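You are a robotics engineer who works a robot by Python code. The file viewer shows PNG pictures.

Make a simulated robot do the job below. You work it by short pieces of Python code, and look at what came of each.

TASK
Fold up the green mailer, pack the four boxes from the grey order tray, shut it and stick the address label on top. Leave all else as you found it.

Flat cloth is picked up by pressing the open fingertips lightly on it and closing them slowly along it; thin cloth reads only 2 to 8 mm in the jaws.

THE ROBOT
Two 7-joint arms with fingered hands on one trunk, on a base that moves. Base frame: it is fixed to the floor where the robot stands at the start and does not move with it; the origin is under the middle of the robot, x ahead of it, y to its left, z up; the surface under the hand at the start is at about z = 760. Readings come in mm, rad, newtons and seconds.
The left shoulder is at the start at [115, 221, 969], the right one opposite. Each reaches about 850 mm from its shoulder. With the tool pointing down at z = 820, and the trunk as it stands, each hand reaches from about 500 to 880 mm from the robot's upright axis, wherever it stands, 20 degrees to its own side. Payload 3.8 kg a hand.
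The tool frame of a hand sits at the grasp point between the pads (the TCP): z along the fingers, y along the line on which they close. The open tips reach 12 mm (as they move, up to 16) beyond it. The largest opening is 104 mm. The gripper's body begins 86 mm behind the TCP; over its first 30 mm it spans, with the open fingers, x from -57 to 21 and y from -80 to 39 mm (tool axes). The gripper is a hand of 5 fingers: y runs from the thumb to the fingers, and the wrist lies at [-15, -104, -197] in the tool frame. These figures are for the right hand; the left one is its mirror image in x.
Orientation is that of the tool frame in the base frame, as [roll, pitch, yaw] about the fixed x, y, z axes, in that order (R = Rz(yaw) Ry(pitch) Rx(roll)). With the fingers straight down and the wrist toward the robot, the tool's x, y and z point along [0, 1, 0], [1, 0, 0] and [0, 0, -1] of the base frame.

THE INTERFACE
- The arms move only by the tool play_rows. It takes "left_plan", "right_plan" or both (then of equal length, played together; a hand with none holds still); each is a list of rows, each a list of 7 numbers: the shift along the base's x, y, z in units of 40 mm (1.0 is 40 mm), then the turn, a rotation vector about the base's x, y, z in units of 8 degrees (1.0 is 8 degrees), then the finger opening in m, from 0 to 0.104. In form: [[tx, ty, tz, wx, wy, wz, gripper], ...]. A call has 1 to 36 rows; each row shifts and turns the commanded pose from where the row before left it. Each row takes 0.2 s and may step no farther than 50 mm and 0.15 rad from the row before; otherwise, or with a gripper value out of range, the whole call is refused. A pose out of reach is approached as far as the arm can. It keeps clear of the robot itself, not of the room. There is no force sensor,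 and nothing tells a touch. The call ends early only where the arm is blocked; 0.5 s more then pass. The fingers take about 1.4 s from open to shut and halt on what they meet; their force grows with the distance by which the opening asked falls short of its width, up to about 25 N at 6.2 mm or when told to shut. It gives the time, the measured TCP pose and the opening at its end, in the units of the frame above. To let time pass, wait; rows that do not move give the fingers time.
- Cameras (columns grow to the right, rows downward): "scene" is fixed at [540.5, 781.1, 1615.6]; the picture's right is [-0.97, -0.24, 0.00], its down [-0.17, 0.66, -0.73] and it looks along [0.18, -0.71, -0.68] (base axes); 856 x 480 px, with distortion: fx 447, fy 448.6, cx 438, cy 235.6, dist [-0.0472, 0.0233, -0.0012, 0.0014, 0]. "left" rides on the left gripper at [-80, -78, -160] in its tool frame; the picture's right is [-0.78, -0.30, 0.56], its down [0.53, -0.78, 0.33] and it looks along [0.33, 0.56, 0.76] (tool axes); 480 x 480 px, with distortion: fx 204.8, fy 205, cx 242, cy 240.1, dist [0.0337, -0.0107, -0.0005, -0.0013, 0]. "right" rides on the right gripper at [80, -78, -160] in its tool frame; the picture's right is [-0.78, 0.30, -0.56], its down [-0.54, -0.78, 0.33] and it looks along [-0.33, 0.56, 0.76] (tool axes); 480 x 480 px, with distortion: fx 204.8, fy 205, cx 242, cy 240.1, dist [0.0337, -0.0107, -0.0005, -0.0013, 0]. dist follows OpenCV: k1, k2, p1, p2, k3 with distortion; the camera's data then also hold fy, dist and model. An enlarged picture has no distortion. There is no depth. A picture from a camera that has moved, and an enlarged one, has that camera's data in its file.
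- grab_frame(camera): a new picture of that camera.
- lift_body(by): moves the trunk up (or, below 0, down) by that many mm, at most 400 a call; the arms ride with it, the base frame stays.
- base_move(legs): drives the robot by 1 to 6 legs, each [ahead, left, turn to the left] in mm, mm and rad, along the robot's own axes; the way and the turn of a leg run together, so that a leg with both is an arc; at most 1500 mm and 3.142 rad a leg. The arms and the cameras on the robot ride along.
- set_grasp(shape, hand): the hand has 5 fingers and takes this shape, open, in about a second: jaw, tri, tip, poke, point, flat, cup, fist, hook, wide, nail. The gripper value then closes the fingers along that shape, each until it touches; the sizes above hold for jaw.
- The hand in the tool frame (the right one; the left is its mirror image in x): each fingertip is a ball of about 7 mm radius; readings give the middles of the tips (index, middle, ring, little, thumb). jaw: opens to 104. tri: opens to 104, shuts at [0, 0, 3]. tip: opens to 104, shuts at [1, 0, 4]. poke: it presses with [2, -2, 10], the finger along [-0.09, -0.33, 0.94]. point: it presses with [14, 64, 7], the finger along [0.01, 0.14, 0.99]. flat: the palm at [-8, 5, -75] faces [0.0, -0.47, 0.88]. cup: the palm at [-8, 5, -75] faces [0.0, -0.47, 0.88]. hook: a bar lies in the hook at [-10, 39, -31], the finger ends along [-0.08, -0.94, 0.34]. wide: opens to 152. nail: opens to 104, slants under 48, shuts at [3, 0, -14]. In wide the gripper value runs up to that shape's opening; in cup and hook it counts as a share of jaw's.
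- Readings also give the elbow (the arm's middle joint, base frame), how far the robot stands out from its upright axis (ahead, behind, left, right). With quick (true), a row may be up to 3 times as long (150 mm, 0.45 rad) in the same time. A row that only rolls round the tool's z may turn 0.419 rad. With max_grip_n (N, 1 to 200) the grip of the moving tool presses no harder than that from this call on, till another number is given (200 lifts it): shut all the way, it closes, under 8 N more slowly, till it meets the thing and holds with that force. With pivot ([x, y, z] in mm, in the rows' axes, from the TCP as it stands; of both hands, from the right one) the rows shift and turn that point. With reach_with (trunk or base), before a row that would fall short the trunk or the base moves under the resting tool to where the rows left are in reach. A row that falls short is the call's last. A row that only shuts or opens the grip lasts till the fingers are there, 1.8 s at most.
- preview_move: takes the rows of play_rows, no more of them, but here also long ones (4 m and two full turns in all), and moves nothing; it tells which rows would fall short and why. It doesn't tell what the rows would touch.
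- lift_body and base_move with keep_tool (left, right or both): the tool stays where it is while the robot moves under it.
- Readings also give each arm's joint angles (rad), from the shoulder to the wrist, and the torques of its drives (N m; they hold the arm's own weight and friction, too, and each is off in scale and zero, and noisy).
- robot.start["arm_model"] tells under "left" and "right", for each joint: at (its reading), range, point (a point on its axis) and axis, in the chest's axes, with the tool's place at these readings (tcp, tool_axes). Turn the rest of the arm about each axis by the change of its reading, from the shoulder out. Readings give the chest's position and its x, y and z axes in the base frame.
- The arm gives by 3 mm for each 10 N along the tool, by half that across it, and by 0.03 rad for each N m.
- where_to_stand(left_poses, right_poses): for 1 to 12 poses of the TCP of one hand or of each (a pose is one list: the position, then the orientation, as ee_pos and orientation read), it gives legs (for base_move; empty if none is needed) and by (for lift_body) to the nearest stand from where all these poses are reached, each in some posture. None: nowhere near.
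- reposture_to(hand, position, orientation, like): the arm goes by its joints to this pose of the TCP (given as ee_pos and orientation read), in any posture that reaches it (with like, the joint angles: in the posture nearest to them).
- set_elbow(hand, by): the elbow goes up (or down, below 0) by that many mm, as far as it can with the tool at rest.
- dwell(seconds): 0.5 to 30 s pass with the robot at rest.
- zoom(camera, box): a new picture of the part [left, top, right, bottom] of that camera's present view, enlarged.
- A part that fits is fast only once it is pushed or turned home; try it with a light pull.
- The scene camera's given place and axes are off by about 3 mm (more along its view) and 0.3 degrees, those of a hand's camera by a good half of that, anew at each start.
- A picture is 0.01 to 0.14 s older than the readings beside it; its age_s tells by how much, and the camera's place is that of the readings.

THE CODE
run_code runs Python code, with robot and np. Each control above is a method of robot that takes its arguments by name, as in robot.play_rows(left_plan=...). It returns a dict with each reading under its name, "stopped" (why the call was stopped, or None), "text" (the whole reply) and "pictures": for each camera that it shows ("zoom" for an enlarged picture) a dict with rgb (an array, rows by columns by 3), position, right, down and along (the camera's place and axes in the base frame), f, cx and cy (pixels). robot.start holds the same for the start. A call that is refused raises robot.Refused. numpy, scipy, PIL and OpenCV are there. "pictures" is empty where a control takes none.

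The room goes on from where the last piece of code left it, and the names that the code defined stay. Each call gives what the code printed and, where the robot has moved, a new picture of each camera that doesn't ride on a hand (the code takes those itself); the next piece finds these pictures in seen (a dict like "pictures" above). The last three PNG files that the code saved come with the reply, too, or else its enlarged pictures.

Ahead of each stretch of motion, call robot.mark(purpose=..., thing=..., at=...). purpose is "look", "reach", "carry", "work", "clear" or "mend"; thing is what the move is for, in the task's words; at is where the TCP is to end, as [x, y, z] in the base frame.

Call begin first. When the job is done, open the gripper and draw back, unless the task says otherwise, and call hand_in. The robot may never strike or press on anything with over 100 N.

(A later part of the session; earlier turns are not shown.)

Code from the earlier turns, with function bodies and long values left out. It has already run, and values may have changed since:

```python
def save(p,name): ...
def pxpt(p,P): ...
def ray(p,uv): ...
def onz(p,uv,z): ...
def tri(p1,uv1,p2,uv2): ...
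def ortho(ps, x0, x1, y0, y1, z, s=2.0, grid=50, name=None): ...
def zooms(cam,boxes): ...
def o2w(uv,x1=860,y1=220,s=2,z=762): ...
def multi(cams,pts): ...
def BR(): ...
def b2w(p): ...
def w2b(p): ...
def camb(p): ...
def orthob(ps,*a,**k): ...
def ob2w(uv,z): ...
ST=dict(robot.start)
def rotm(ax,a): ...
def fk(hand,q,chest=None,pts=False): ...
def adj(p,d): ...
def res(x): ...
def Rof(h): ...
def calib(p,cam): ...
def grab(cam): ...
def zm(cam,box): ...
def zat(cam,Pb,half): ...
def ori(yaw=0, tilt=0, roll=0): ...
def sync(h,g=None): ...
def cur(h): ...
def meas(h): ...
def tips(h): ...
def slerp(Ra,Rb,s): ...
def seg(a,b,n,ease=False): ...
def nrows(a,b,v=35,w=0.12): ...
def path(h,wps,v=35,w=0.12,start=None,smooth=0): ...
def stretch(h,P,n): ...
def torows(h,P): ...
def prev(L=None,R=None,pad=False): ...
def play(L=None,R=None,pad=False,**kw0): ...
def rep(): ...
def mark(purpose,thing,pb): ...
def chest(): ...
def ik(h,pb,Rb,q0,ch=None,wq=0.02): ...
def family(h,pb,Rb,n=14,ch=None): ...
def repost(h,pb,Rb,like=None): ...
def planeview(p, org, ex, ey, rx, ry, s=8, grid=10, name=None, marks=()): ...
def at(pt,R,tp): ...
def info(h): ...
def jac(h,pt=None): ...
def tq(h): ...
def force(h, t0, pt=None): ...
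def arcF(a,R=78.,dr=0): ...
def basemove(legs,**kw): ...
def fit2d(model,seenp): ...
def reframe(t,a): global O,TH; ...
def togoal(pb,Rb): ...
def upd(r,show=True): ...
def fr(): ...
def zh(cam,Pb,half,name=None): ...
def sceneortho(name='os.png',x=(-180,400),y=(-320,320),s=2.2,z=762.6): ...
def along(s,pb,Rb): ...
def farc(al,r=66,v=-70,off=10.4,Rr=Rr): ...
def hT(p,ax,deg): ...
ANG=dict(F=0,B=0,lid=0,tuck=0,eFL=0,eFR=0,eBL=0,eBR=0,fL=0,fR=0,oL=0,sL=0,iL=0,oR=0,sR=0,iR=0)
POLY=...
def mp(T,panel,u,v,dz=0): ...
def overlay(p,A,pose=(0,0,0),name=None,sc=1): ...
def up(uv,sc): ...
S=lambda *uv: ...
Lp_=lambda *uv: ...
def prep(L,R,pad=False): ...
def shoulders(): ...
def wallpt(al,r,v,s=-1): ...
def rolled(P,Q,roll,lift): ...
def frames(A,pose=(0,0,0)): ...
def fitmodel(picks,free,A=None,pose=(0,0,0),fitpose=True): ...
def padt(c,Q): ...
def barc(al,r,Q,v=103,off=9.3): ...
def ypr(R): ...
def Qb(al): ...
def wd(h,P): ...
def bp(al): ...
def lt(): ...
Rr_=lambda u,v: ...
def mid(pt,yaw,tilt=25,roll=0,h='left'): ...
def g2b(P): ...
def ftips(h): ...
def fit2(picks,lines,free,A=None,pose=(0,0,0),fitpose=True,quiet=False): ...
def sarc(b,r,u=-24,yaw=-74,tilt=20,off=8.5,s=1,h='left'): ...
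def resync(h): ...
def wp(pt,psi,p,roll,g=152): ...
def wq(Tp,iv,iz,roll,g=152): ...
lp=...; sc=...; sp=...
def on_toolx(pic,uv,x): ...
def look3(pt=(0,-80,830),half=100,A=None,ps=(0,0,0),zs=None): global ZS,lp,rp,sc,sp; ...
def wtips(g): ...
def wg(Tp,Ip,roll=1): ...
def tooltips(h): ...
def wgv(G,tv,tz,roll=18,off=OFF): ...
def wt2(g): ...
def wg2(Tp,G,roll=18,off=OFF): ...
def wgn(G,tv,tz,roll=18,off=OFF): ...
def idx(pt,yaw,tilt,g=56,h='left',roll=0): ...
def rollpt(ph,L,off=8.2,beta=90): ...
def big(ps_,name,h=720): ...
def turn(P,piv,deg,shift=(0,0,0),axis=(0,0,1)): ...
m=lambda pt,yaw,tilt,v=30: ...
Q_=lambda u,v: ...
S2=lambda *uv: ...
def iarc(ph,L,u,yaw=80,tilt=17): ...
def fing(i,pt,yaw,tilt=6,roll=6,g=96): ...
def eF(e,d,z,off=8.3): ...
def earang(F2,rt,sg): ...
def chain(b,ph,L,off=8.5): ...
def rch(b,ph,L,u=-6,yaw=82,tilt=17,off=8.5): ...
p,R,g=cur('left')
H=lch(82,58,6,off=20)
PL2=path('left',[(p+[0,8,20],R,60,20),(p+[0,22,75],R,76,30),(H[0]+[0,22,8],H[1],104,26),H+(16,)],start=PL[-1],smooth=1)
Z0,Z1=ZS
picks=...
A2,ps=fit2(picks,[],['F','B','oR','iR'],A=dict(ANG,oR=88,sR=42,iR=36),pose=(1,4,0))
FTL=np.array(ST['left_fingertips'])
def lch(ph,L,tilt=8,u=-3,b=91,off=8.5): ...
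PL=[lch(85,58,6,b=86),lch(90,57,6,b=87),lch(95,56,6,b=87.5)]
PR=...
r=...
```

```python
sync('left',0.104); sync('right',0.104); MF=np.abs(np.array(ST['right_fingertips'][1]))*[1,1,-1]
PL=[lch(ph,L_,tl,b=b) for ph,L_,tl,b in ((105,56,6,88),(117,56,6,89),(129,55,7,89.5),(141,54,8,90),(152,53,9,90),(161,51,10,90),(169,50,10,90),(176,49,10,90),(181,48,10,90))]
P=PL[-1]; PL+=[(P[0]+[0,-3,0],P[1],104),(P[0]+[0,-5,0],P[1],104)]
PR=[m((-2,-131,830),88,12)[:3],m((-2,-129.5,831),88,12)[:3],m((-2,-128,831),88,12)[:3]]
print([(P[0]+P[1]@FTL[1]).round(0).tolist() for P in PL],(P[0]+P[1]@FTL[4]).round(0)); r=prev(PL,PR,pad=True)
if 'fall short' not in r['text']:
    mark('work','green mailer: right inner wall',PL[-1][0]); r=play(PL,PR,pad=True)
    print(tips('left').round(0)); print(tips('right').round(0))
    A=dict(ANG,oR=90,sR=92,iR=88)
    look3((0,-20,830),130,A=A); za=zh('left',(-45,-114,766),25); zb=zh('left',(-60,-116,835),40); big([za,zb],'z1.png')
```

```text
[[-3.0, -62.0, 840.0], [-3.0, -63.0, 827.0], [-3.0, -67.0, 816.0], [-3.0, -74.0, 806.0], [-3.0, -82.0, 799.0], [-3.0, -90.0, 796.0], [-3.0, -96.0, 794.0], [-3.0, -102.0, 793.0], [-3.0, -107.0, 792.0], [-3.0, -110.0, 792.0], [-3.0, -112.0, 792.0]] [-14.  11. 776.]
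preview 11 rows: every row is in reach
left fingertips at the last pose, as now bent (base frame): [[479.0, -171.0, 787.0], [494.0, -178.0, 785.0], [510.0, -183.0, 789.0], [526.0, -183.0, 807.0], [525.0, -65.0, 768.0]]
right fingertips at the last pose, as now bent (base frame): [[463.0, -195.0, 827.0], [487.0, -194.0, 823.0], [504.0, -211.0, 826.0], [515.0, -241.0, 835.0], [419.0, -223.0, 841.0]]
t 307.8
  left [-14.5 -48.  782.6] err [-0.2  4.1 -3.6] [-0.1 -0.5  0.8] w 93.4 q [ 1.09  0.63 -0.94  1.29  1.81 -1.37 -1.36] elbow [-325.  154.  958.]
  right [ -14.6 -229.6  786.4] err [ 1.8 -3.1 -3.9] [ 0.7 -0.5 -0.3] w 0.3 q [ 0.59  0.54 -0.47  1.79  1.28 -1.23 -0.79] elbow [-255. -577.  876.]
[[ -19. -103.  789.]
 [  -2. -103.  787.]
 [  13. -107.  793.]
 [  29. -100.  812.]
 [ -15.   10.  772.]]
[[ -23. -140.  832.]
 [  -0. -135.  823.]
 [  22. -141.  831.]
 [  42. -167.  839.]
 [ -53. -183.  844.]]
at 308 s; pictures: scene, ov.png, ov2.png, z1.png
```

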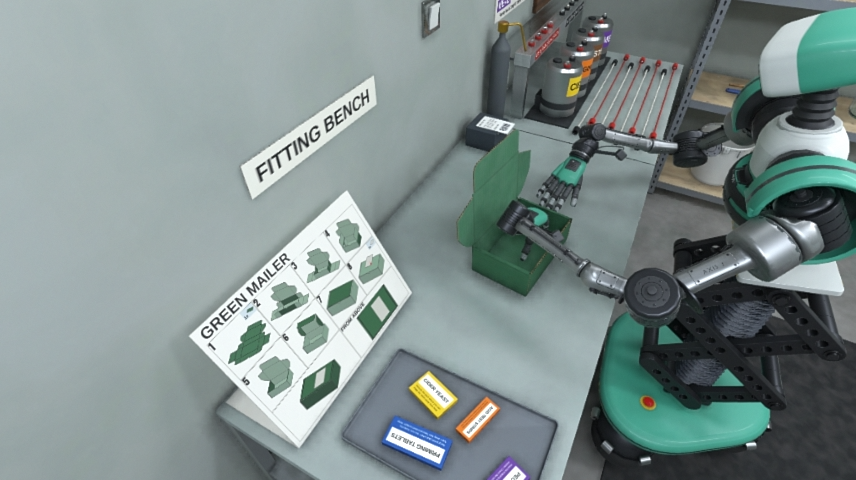

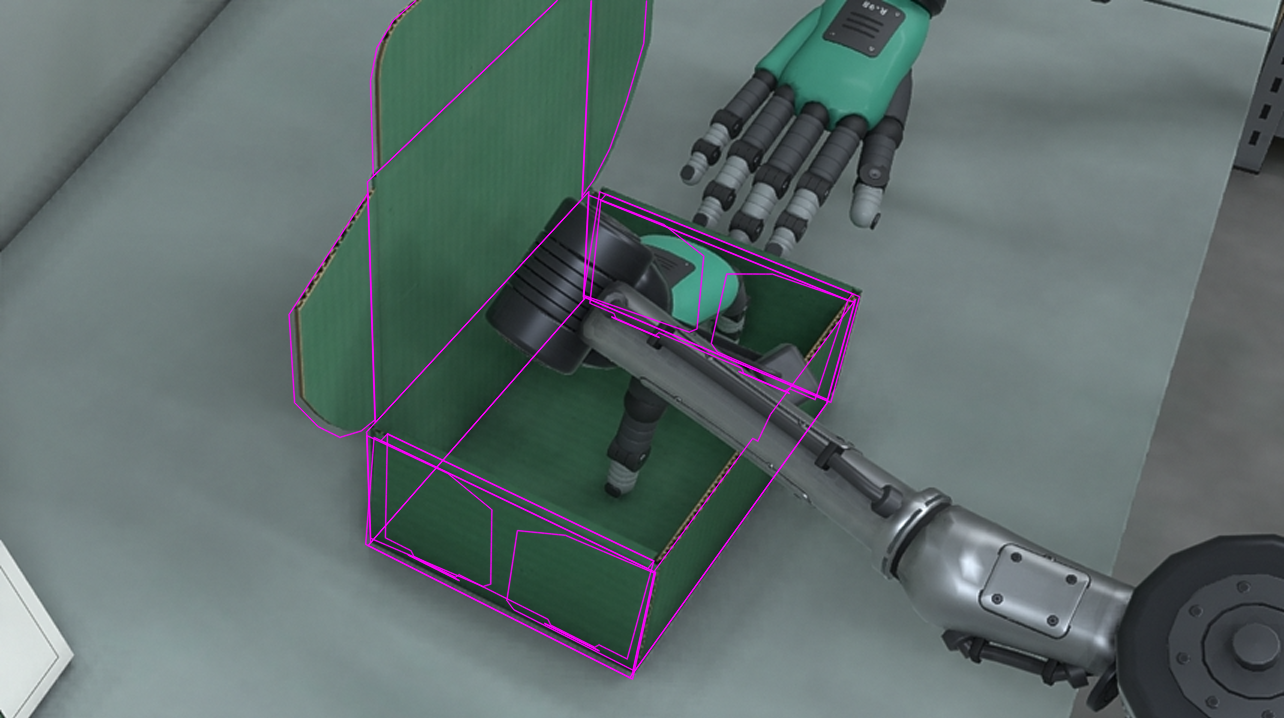

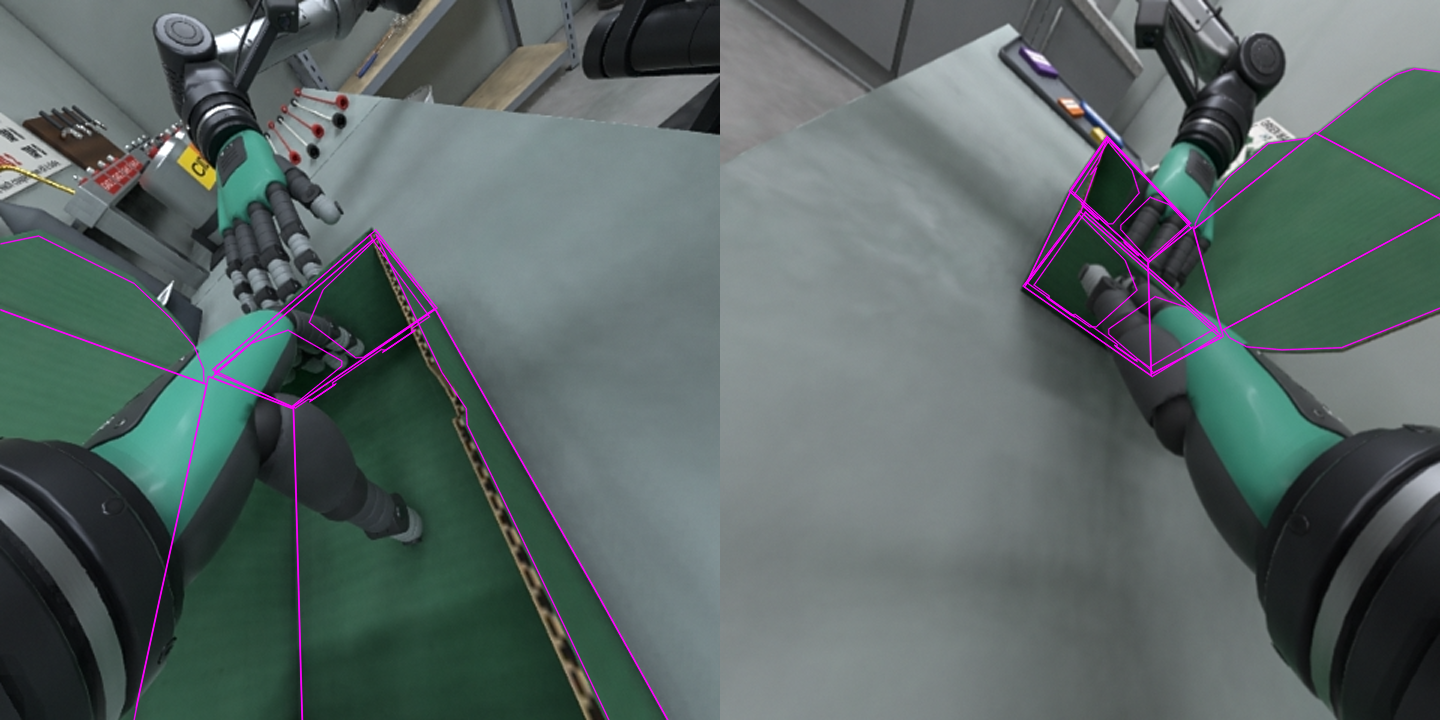

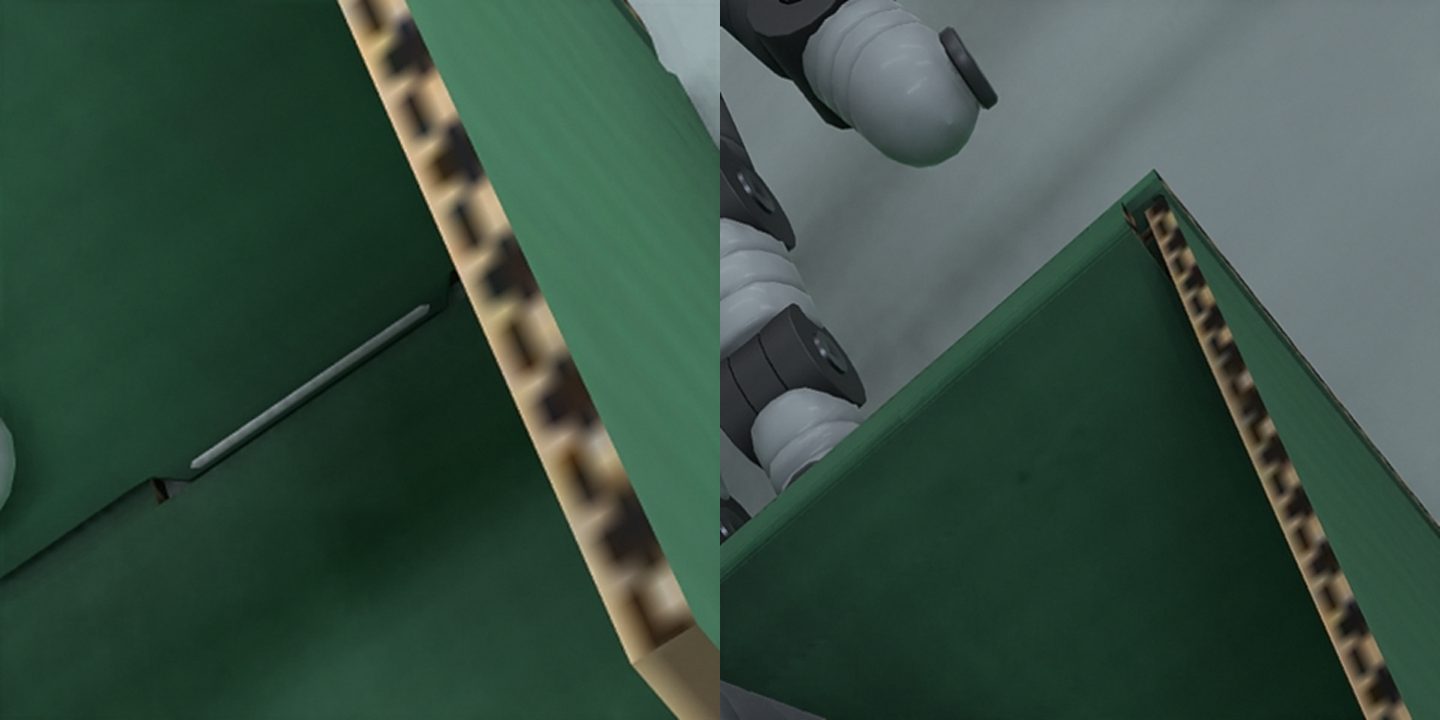

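```python
print((ftips('left')-tips('left')).mean(0).round(1),(ftips('right')-tips('right')).mean(0).round(1))
pl,Rl,_=meas('left')+(0,); sync('left',0.104); 
resync('left'); resync('right')
pl,Rl,_=cur('left'); pr,Rr,_=cur('right'); print(pl,pr)
PL=[(pl+[0,8,1],Rl,104),(pl+[0,16,4],Rl,104),(pl+[0,19,6],Rl,104)]
PR=[(pr+[0,-8,0],Rr,104),(pr+[0,-13,4],Rr,104)]
PR+=path('right',[m((-2,-134,856),88,0,16),m((-2,-120,859),88,-10,14)],start=PR[-1],w=0.14)
r=prev(PL,PR,pad=True)
if 'fall short' not in r['text']:
    mark('reach','green mailer: top of the right wall',PR[-1][0]); r=play(PL,PR,pad=True)
    print(tips('left').round(0)); print(tips('right').round(0))
    A=dict(ANG,oR=90,sR=92,iR=88)
    look3((0,-20,830),130,A=A); za=zh('left',(-45,-116,766),25); zb=zh('left',(-45,-118,840),45); big([za,zb],'z1.png')
```

```text
[-0.1 -5.3 -3.8] [-3.8  3.6 -3.9]
resync left [-0.1 -5.3 -3.8]
resync right [-2.   0.5 -7.9]
[-14.67180298 -53.23033269 778.81343463] [ -18.34750361 -225.92598494  782.45519652]
preview 8 rows: every row is in reach
left fingertips at the last pose, as now bent (base frame): [[485.0, -154.0, 792.0], [501.0, -159.0, 790.0], [516.0, -167.0, 796.0], [533.0, -165.0, 813.0], [533.0, -47.0, 774.0]]
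right fingertips at the last pose, as now bent (base frame): [[468.0, -187.0, 867.0], [491.0, -189.0, 858.0], [509.0, -203.0, 866.0], [522.0, -229.0, 882.0], [428.0, -208.0, 895.0]]
t 310.5
  left [-14.2 -33.1 792.8] err [0.5 1.1 8. ] [ 0.3  0.3 -0.6] w 98.6 q [ 1.11  0.64 -0.93  1.27  1.82 -1.41 -1.38] elbow [-326.  160.  960.]
  right [ -16.  -228.5  866.5] err [ 0.6 -2.   8.1] [-0.2 -0.  -0.2] w 0.3 q [ 0.98  0.46 -0.67  1.78  1.12 -1.66 -0.44] elbow [-178. -537.  932.]
[[-20. -92. 800.]
 [ -3. -92. 799.]
 [ 14. -91. 802.]
 [ 29. -85. 822.]
 [-14.  26. 781.]]
[[ -24. -129.  874.]
 [  -2. -118.  869.]
 [  21. -130.  872.]
 [  41. -150.  890.]
 [ -53. -163.  903.]]
at 310 s; pictures: scene, ov.png, ov2.png, z1.png
```

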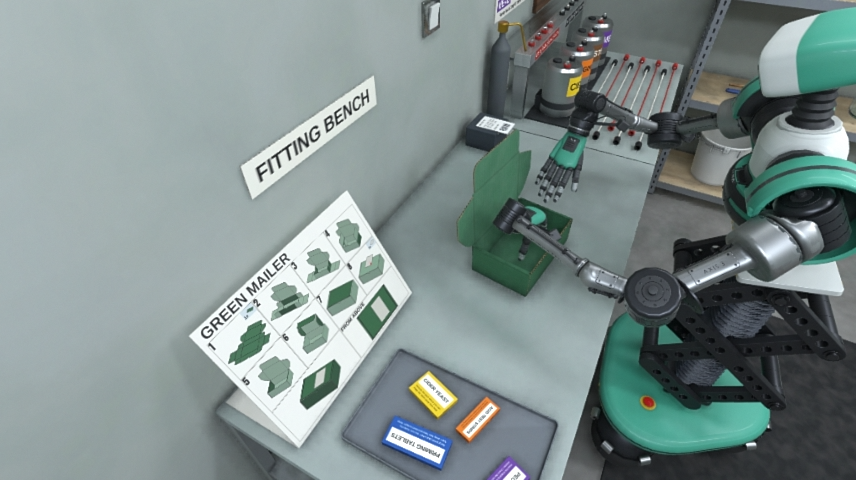

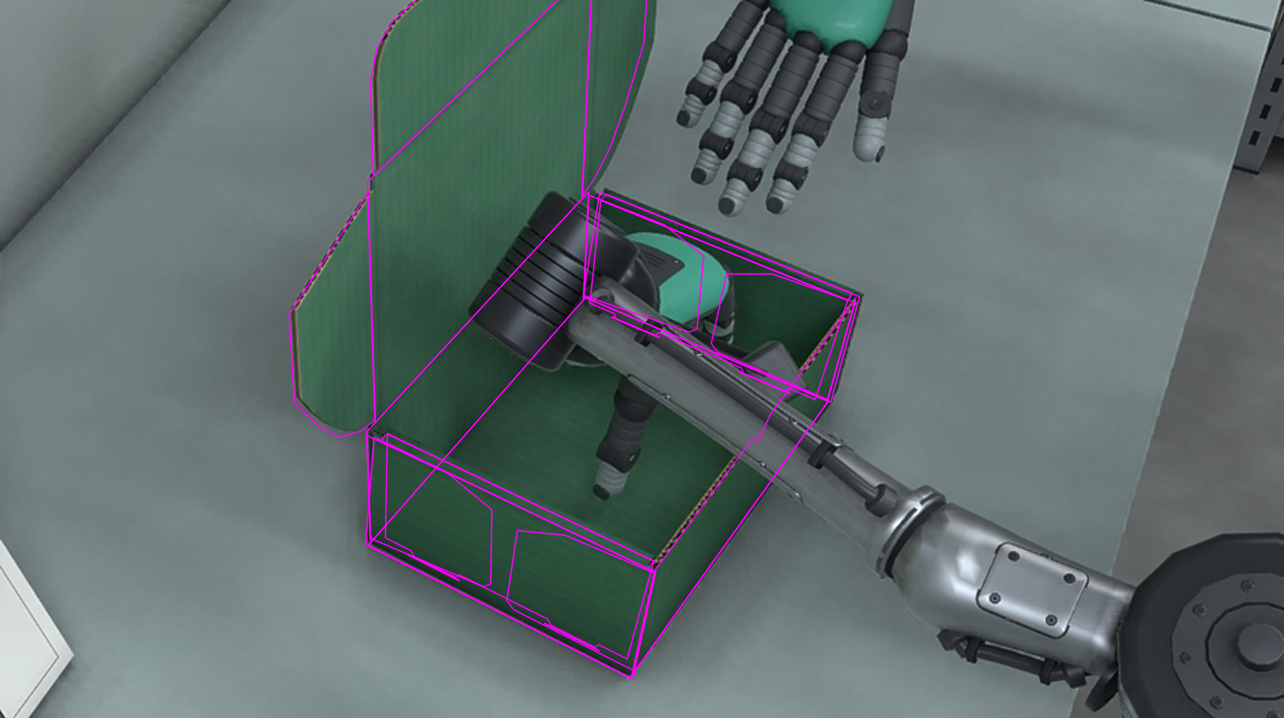

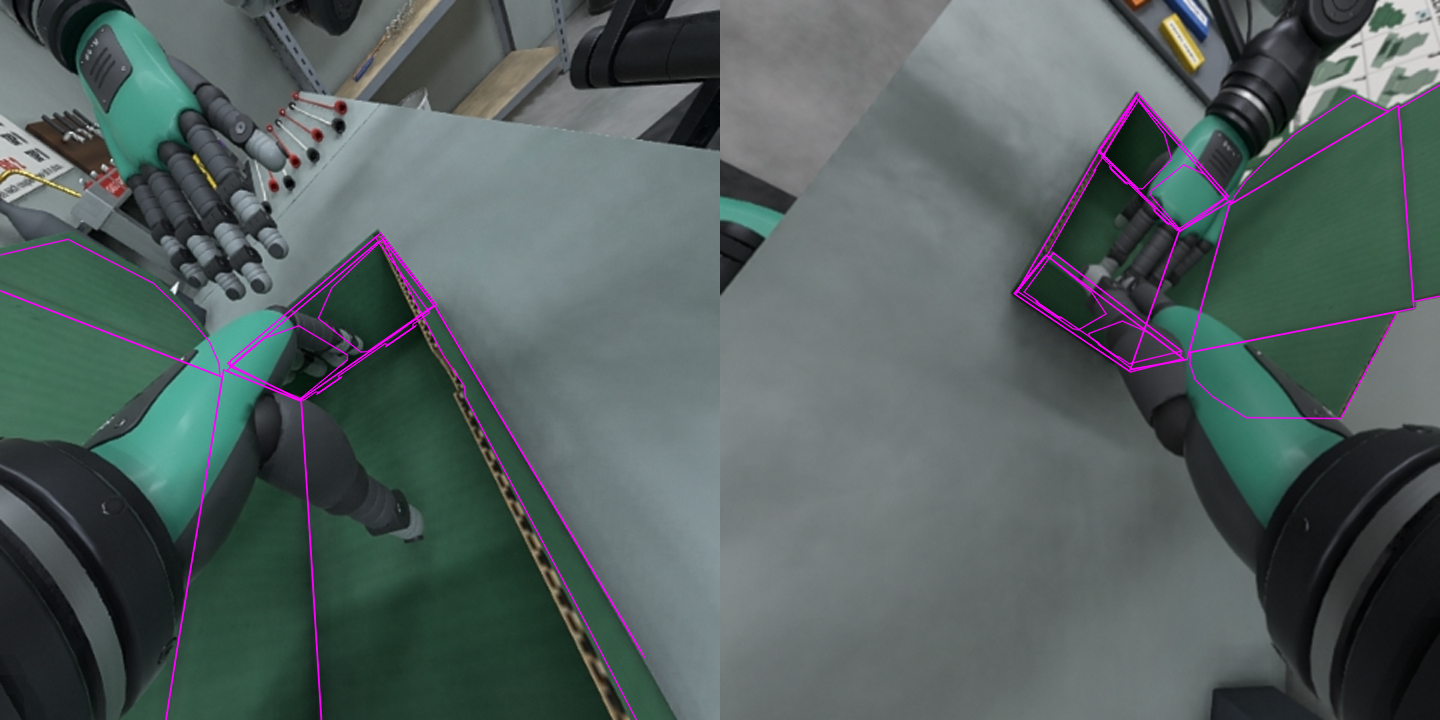

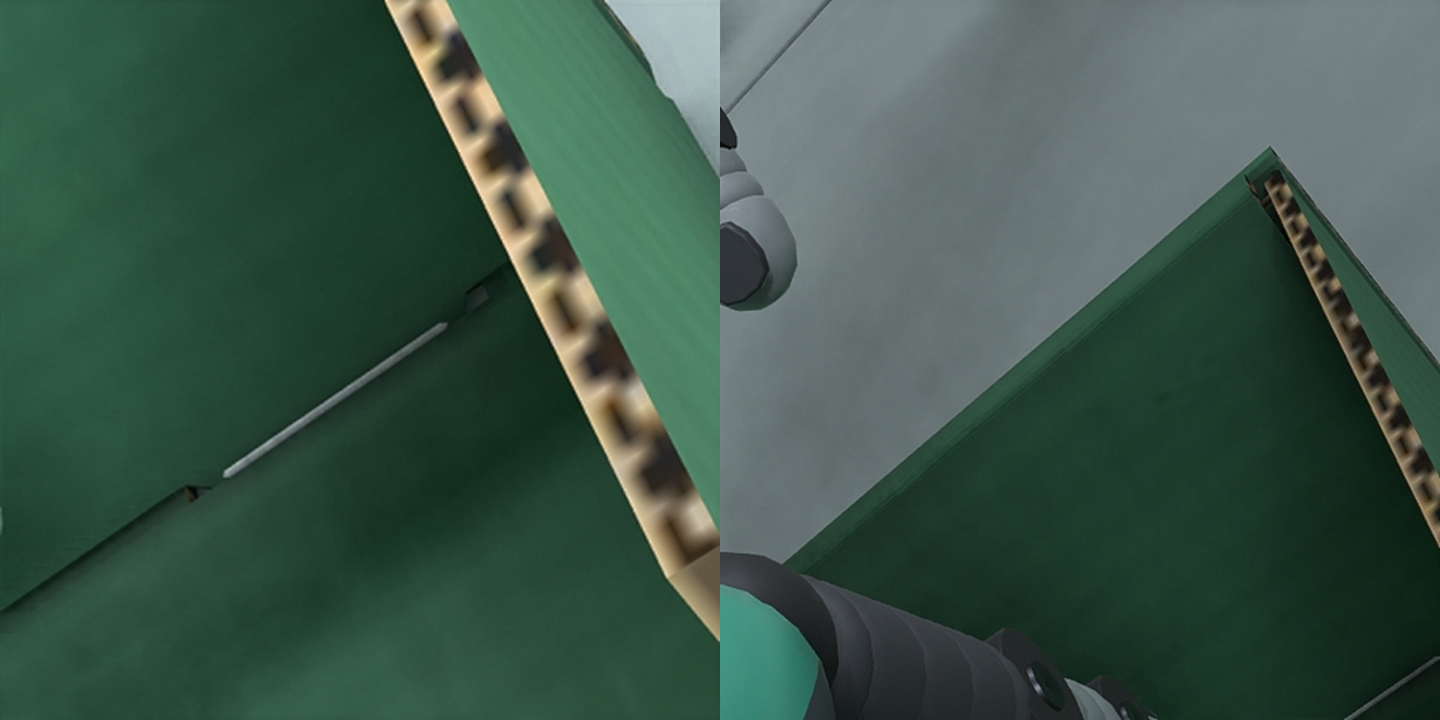

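```python
ANG.update(oR=90,sR=92,iR=88)
print(ANG); print(POLY)
look3((0,-20,830),130)
save(sc,'sc.png')
rep()
print(MF, ftips('right').round(1), tips('right').round(1))
```

```text
{'F': np.float64(89.677840160382), 'B': np.float64(84.90101172595207), 'lid': 0, 'tuck': 0, 'eFL': 90, 'eFR': 90, 'eBL': 90, 'eBR': 90, 'fL': 0, 'fR': 0, 'oL': 90.5, 'sL': 92, 'iL': 87, 'oR': 90, 'sR': 92, 'iR': 88}
{'floor': [(-76.5, -120.5), (-76.5, 120.5), (76.5, 120.5), (76.5, -120.5)], 'F': [(-76.5, -118), (-76.5, 118), (-154.5, 118), (-154.5, 10.5), (-144, 0), (-154.5, -10.5), (-154.5, -118)], 'B': [(76.5, -118), (76.5, 118), (155, 118), (155, -118)], 'lid': [(155, -110), (155, 110), (304, 110), (304, -110)], 'tuck': [(304, -105), (304, 105), (356, 105), (370, 99), (376.5, 85), (376.5, -85), (370, -99), (356, -105)], 'eBL': [(79.8, 118), (79.8, 185.5), (84, 190), (136.5, 190), (149, 165), (152.5, 118)], 'eFL': [(-79.8, 118), (-79.8, 185.5), (-84, 190), (-136.5, 190), (-149, 165), (-152.5, 118)], 'fL': [(157, 110), (159.5, 123), (170, 142), (191, 160), (220, 178), (273, 178), (297.5, 110)], 'oL': [(-78, 120.5), (-78, 199.4), (78, 199.4), (78, 120.5)], 'sL': [(-74, 199.4), (-74, 205.6), (74, 205.6), (74, 199.4)], 'iL': [(-74, 205.6), (-70.7, 281.3), (-55, 281.3), (-53, 284.6), (-28, 284.6), (-26, 281.3), (26, 281.3), (28, 284.6), (53, 284.6), (55, 281.3), (70.7, 281.3), (74, 205.6)], 'eBR': [(79.8, -118), (79.8, -185.5), (84, -190), (136.5, -190), (149, -165), (152.5, -118)], 'eFR': [(-79.8, -118), (-79.8, -185.5), (-84, -190), (-136.5, -190), (-149, -165), (-152.5, -118)], 'fR': [(157, -110), (159.5, -123), (170, -142), (191, -160), (220, -178), (273, -178), (297.5, -110)], 'oR': [(-78, -120.5), (-78, -199.4), (78, -199.4), (78, -120.5)], 'sR': [(-74, -199.4), (-74, -205.6), (74, -205.6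), (74, -199.4)], 'iR': [(-74, -205.6), (-70.7, -281.3), (-55, -281.3), (-53, -284.6), (-28, -284.6), (-26, -281.3), (26, -281.3), (28, -284.6), (53, -284.6), (55, -281.3), (70.7, -281.3), (74, -205.6)]}
t 310.5
  left [-14.2 -33.1 792.8] err [0.5 1.1 8. ] [ 0.3  0.3 -0.6] w 98.6 q [ 1.11  0.64 -0.93  1.27  1.82 -1.41 -1.38] elbow [-326.  160.  960.]
  right [ -16.  -228.5  866.5] err [ 0.6 -2.   8.1] [-0.2 -0.  -0.2] w 0.3 q [ 0.98  0.46 -0.67  1.78  1.12 -1.66 -0.44] elbow [-178. -537.  932.]
[ 10.9 105.2 -19.2] [[ -24.4 -128.7  867. ]
 [  -2.6 -118.3  862. ]
 [  19.6 -129.1  866. ]
 [  41.  -148.8  882. ]
 [ -54.3 -162.6  895. ]] [[ -23.7 -128.8  873.8]
 [  -1.7 -118.5  869.1]
 [  20.9 -129.7  872.3]
 [  41.4 -150.1  889.5]
 [ -53.4 -163.   902.7]]
at 310 s; pictures: scene, ov.png, ov2.png, sc.png
```

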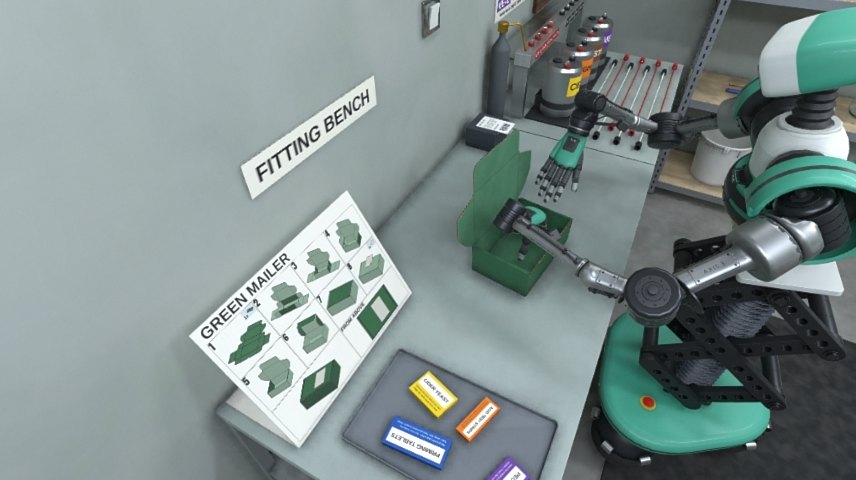

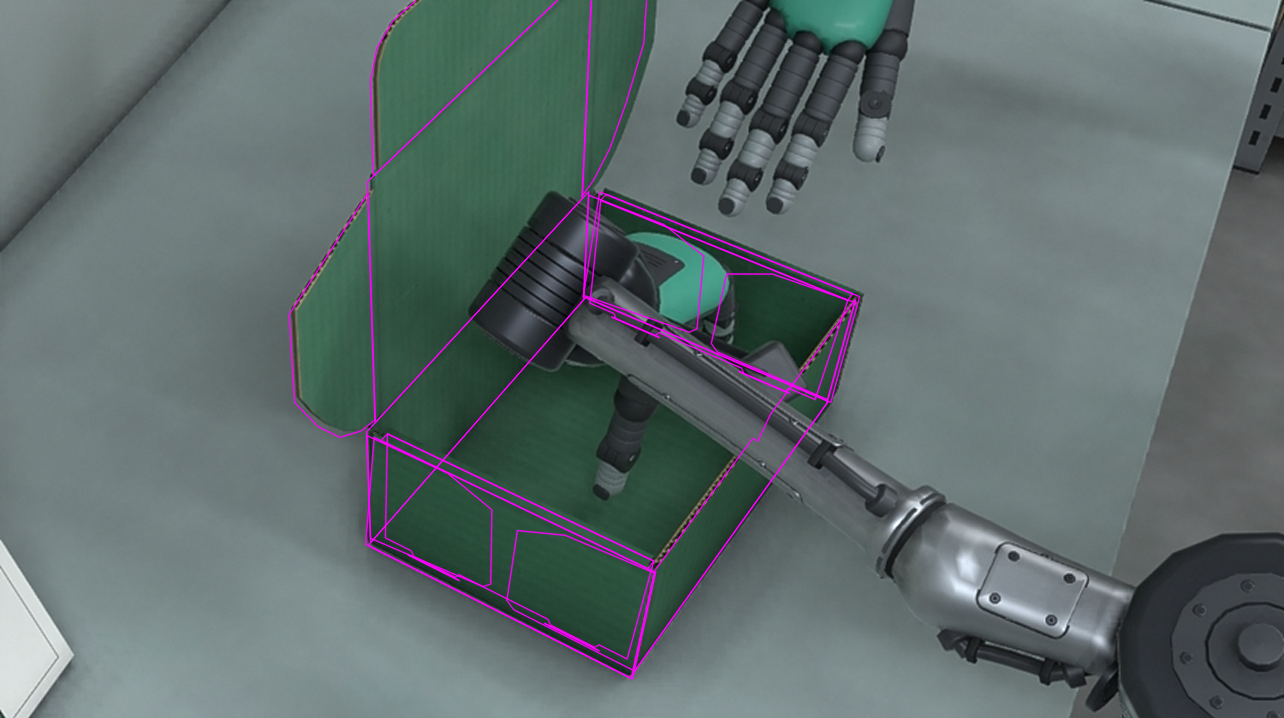

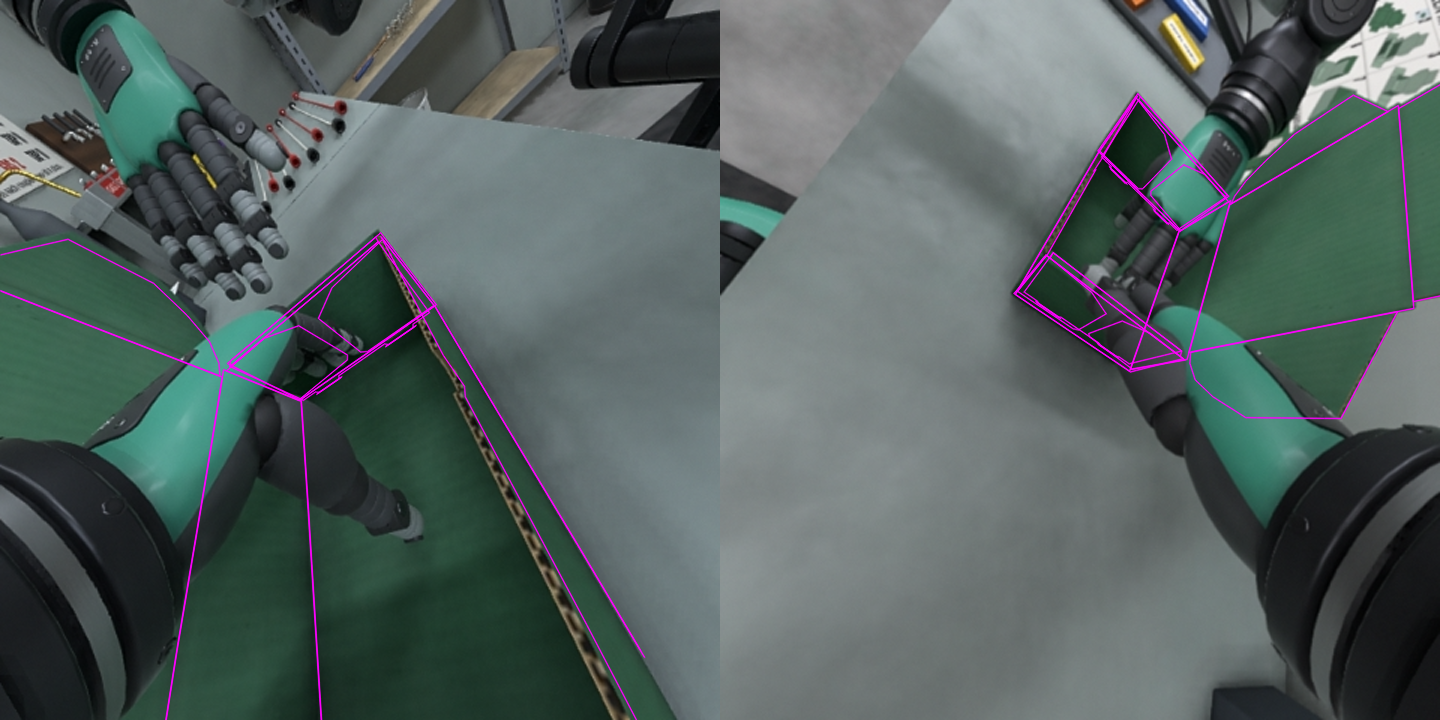

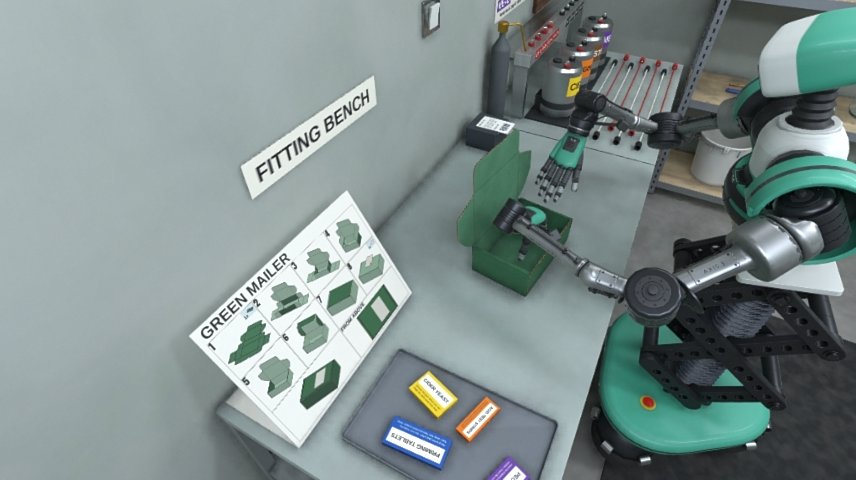

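```python
print(r['text'][:2500])
print(list(ST.keys()))
save(sp,'a.png')
big([zh('scene',(0,-118,820),28),],'z1.png')
```

```text
time_s: 310.5
left_ee_pos: [511.5, -101.2, 792.8]
left_orientation: [2.971, -0.003, -0.36]
left_width: 98.6
left_shape: jaw
left_fingertips: [[-5.5, 59.2, 3.1], [11.0, 58.8, 4.0], [28.0, 58.4, 1.3], [42.8, 56.5, -19.3], [0.4, -60.2, 2.1]]
left_joint angles: [1.112, 0.641, -0.927, 1.274, 1.82, -1.412, -1.375]
left_joint torques: [15.66, 1.64, 6.67, 3.9, 1.02, 0.15, 0.03]
left_elbow: [289.0, 190.2, 959.8]
right_ee_pos: [440.3, -283.2, 866.5]
right_orientation: [-2.963, 0.001, 2.74]
right_width: 0.3
right_shape: flat
right_fingertips: [[11.4, 96.5, -24.8], [-10.2, 108.3, -22.2], [-33.2, 97.5, -23.5], [-54.4, 75.2, -36.9], [39.8, 56.6, -47.0]]
right_joint angles: [0.984, 0.463, -0.674, 1.778, 1.124, -1.655, -0.443]
right_joint torques: [16.76, 0.66, 5.48, 4.5, 0.17, 0.82, 0.01]
right_elbow: [179.0, -514.0, 931.9]
left joints allow a turn about the tool's z of: [1.745, -4.014]
right joints allow a turn about the tool's z of: [1.571, -2.618]
trunk travel left (down, up): [-185.0, 271.0]
robot x, y, heading: [-41.0, -145.2, -0.155]
stands out: [631.0, 384.0, 454.0, 412.0]
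chest position: [-12.9, -147.7, 1118.3]
chest axes: [[0.9696, -0.1499, -0.1934], [0.153, 0.9882, 0.0008], [0.191, -0.0304, 0.9811]]
['stopped', 'text', 'time_s', 'left_ee_pos', 'left_orientation', 'left_width', 'left_shape', 'left_fingertips', 'left_joint angles', 'left_joint torques', 'left_elbow', 'right_ee_pos', 'right_orientation', 'right_width', 'right_shape', 'right_fingertips', 'right_joint angles', 'right_joint torques', 'right_elbow', 'trunk travel left (down, up)', 'robot x, y, heading', 'stands out', 'chest position', 'chest axes', 'pictures', 'arm_model', "left joints allow a turn about the tool's z of", "right joints allow a turn about the tool's z of"]
at 310 s; pictures: a.png, z1.png
```

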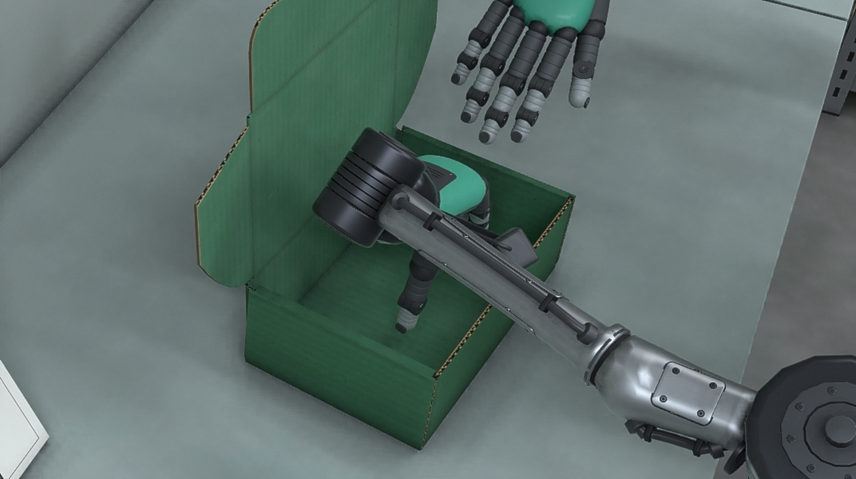

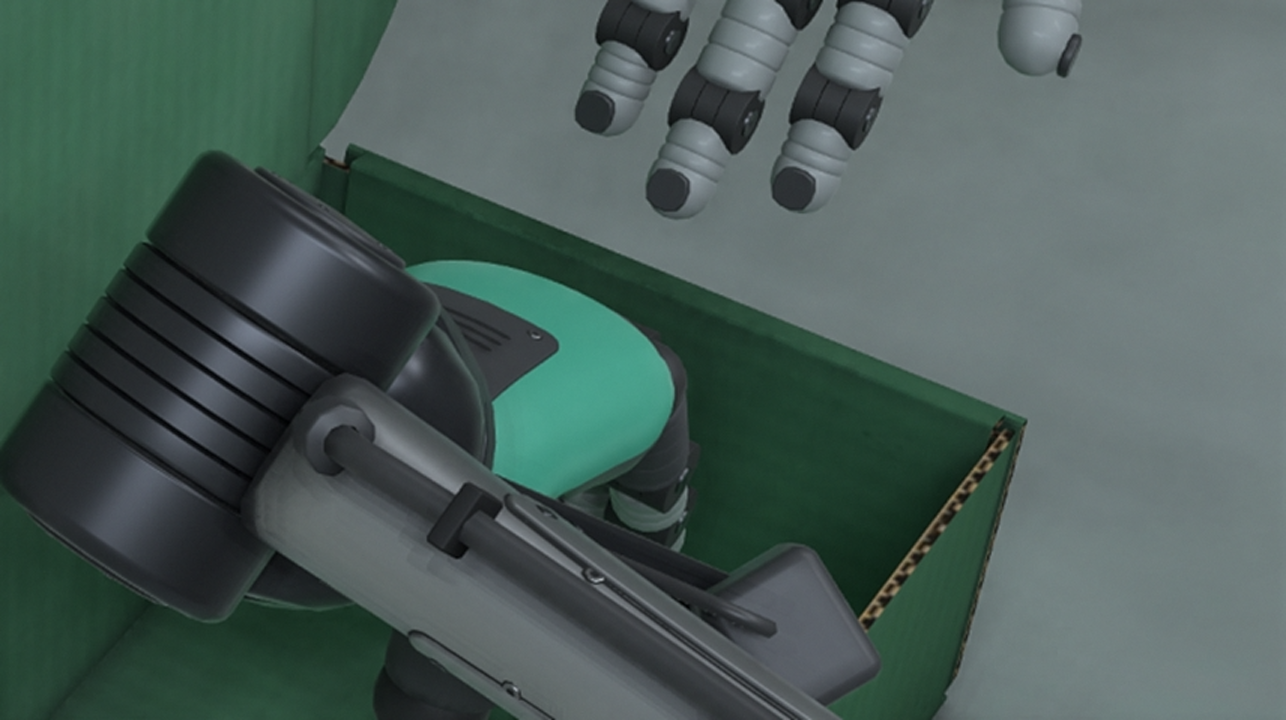

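```python
z_before=zh('scene',(0,-118,820),28); l_before=zh('left',(-42,-113,763),30)
sync('right',0.104); sync('left',0.104)
P=cur('right')
tgt=(P[0]+[0,-0.5,-26],P[1],P[2])
mark('work','green mailer right wall top',tgt[0])
R_=path('right',[(P[0]+[0,-0.5,-15],P[1],P[2],15),tgt+(4,)])
r=play(R=R_)
print(tips('right').round(1)); print(ST['right_joint torques'])
z_after=zh('scene',(0,-118,820),28); l_after=zh('left',(-42,-113,763),30)
big([z_after],'z1.png'); big([l_before,l_after],'z2.png')
```

```text
t 312.0
  left [-14.3 -33.3 792.4] err [-0.1 -0.3 -0.4] [-0.1 -0.   0.1] w 98.6 q [ 1.11  0.64 -0.93  1.27  1.82 -1.41 -1.38] elbow [-328.  158.  964.]
  right [ -15.4 -227.4  840.1] err [ 0.7  1.6 -0.4] [ 0.9 -0.1 -0.1] w 0.3 q [ 0.93  0.47 -0.68  1.77  1.1  -1.59 -0.48] elbow [-188. -541.  918.]
[[ -22.9 -127.8  848.9]
 [  -1.3 -115.1  845.6]
 [  21.7 -128.8  847.6]
 [  42.  -149.4  864.5]
 [ -52.8 -162.4  877.2]]
[14.16, 1.2, 4.5, 3.87, 0.0, 0.14, 0.0]
at 312 s; pictures: scene, z1.png, z2.png
```

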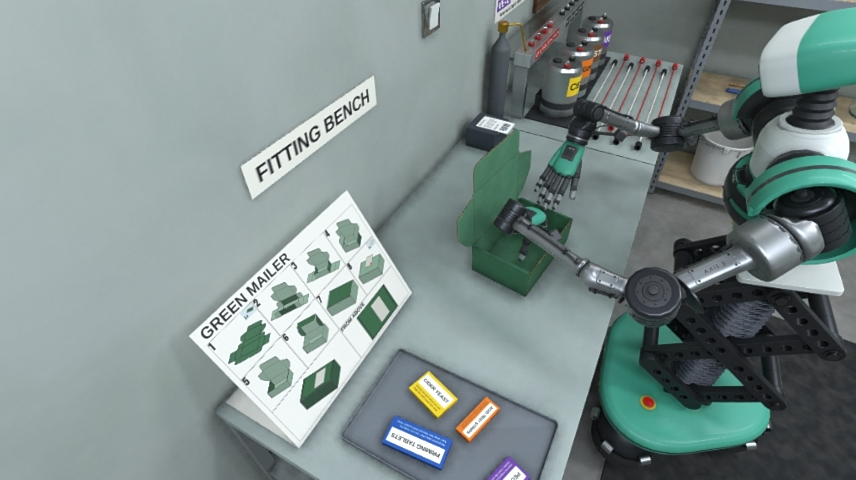

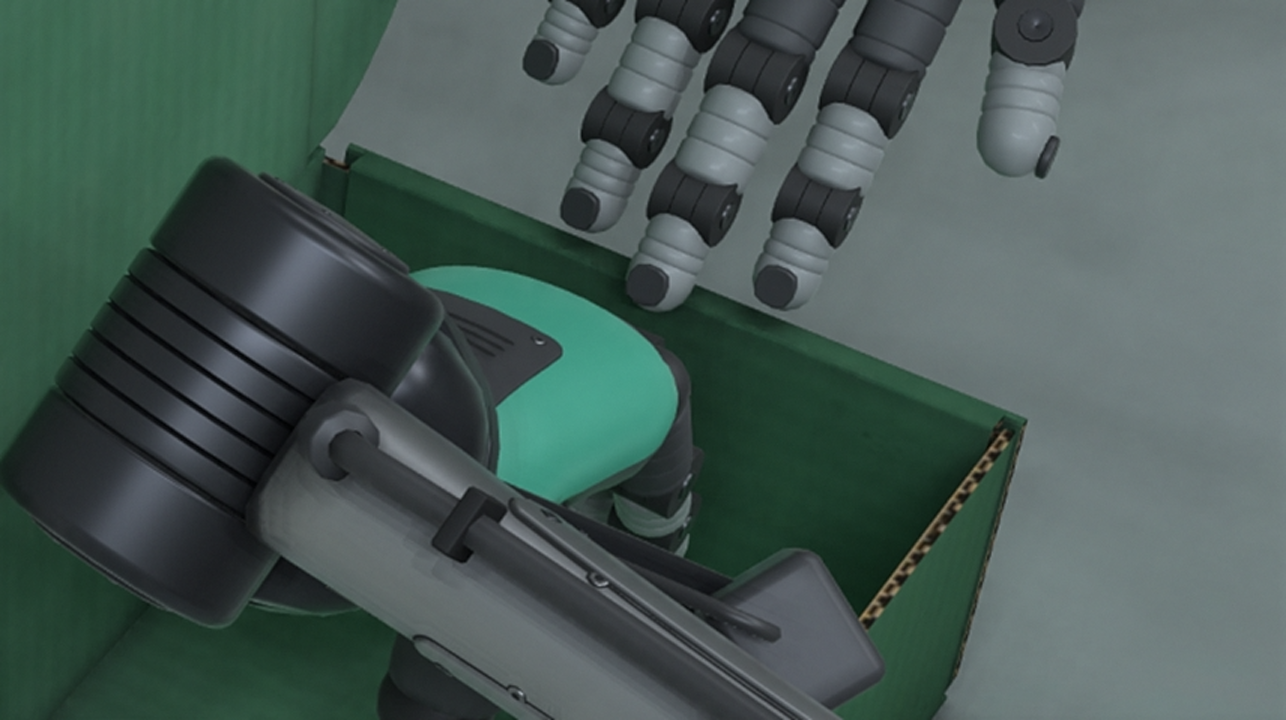

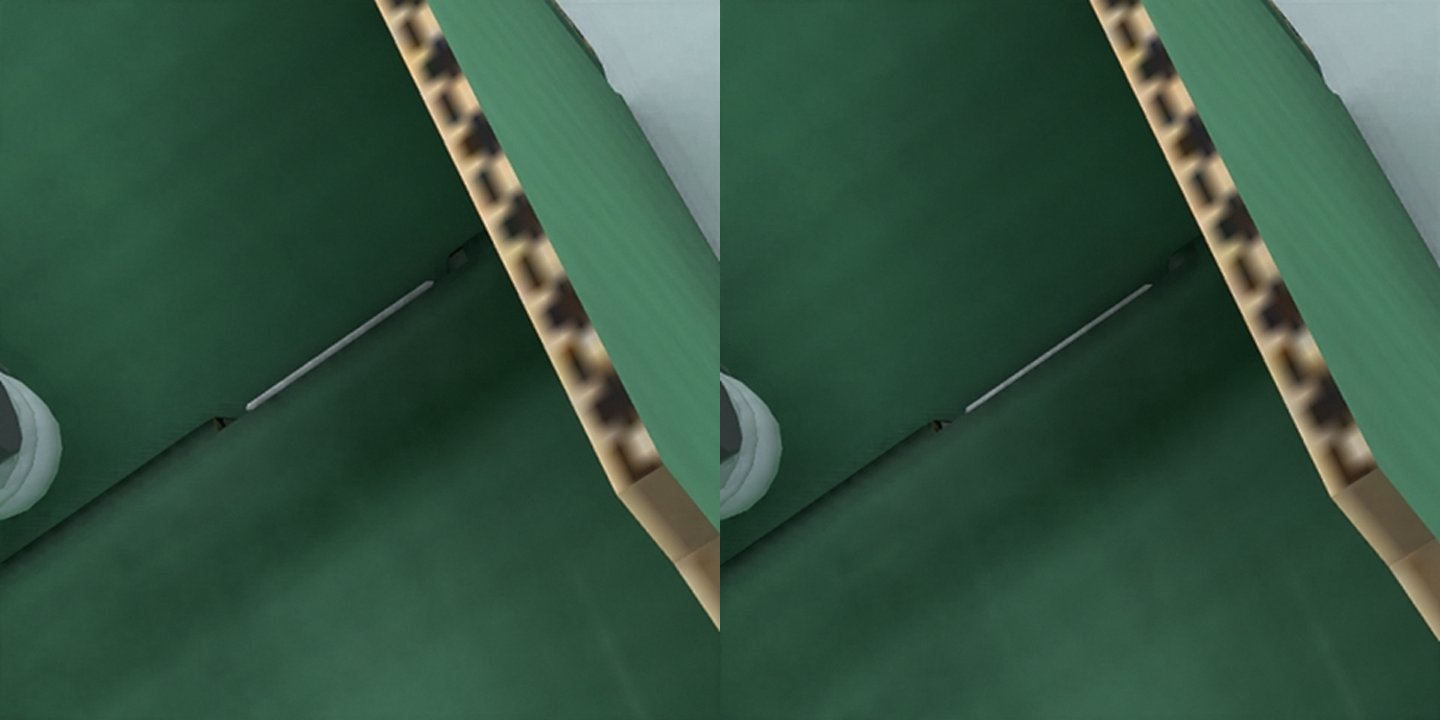

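```python
P=cur('right')
tgt=(P[0]+[0,1.0,-6],P[1],P[2])
mark('work','green mailer right wall top',tgt[0])
r=play(R=path('right',[tgt+(3,)]))
print(tips('right').round(1)); print(ST['right_joint torques'])
z_after=zh('scene',(0,-118,820),28); l_after=zh('left',(-42,-113,763),30)
big([z_after],'z1.png'); big([l_before,l_after],'z2.png')
sc=grab('scene')
tr=zm('scene',[335,340,585,480]); big([tr],'z3.png',900)
```

```text
t 312.9
  left [-14.5 -33.3 792.6] err [-0.2 -0.2 -0.2] [-0.1 -0.1  0.1] w 98.6 q [ 1.11  0.64 -0.93  1.27  1.82 -1.41 -1.38] elbow [-328.  158.  964.]
  right [ -16.8 -224.8  838.1] err [-0.8  3.2  3.6] [ 1.6 -0.3  0.2] w 0.3 q [ 0.92  0.48 -0.68  1.78  1.1  -1.58 -0.48] elbow [-188. -541.  916.]
[[ -24.8 -125.4  848.1]
 [  -1.5 -114.   844.9]
 [  19.8 -126.1  846.9]
 [  40.2 -146.9  863.6]
 [ -54.6 -160.5  875.8]]
[11.83, 2.09, 3.31, 2.63, -0.34, -0.87, -0.02]
at 313 s; pictures: scene, z1.png, z2.png, z3.png
```

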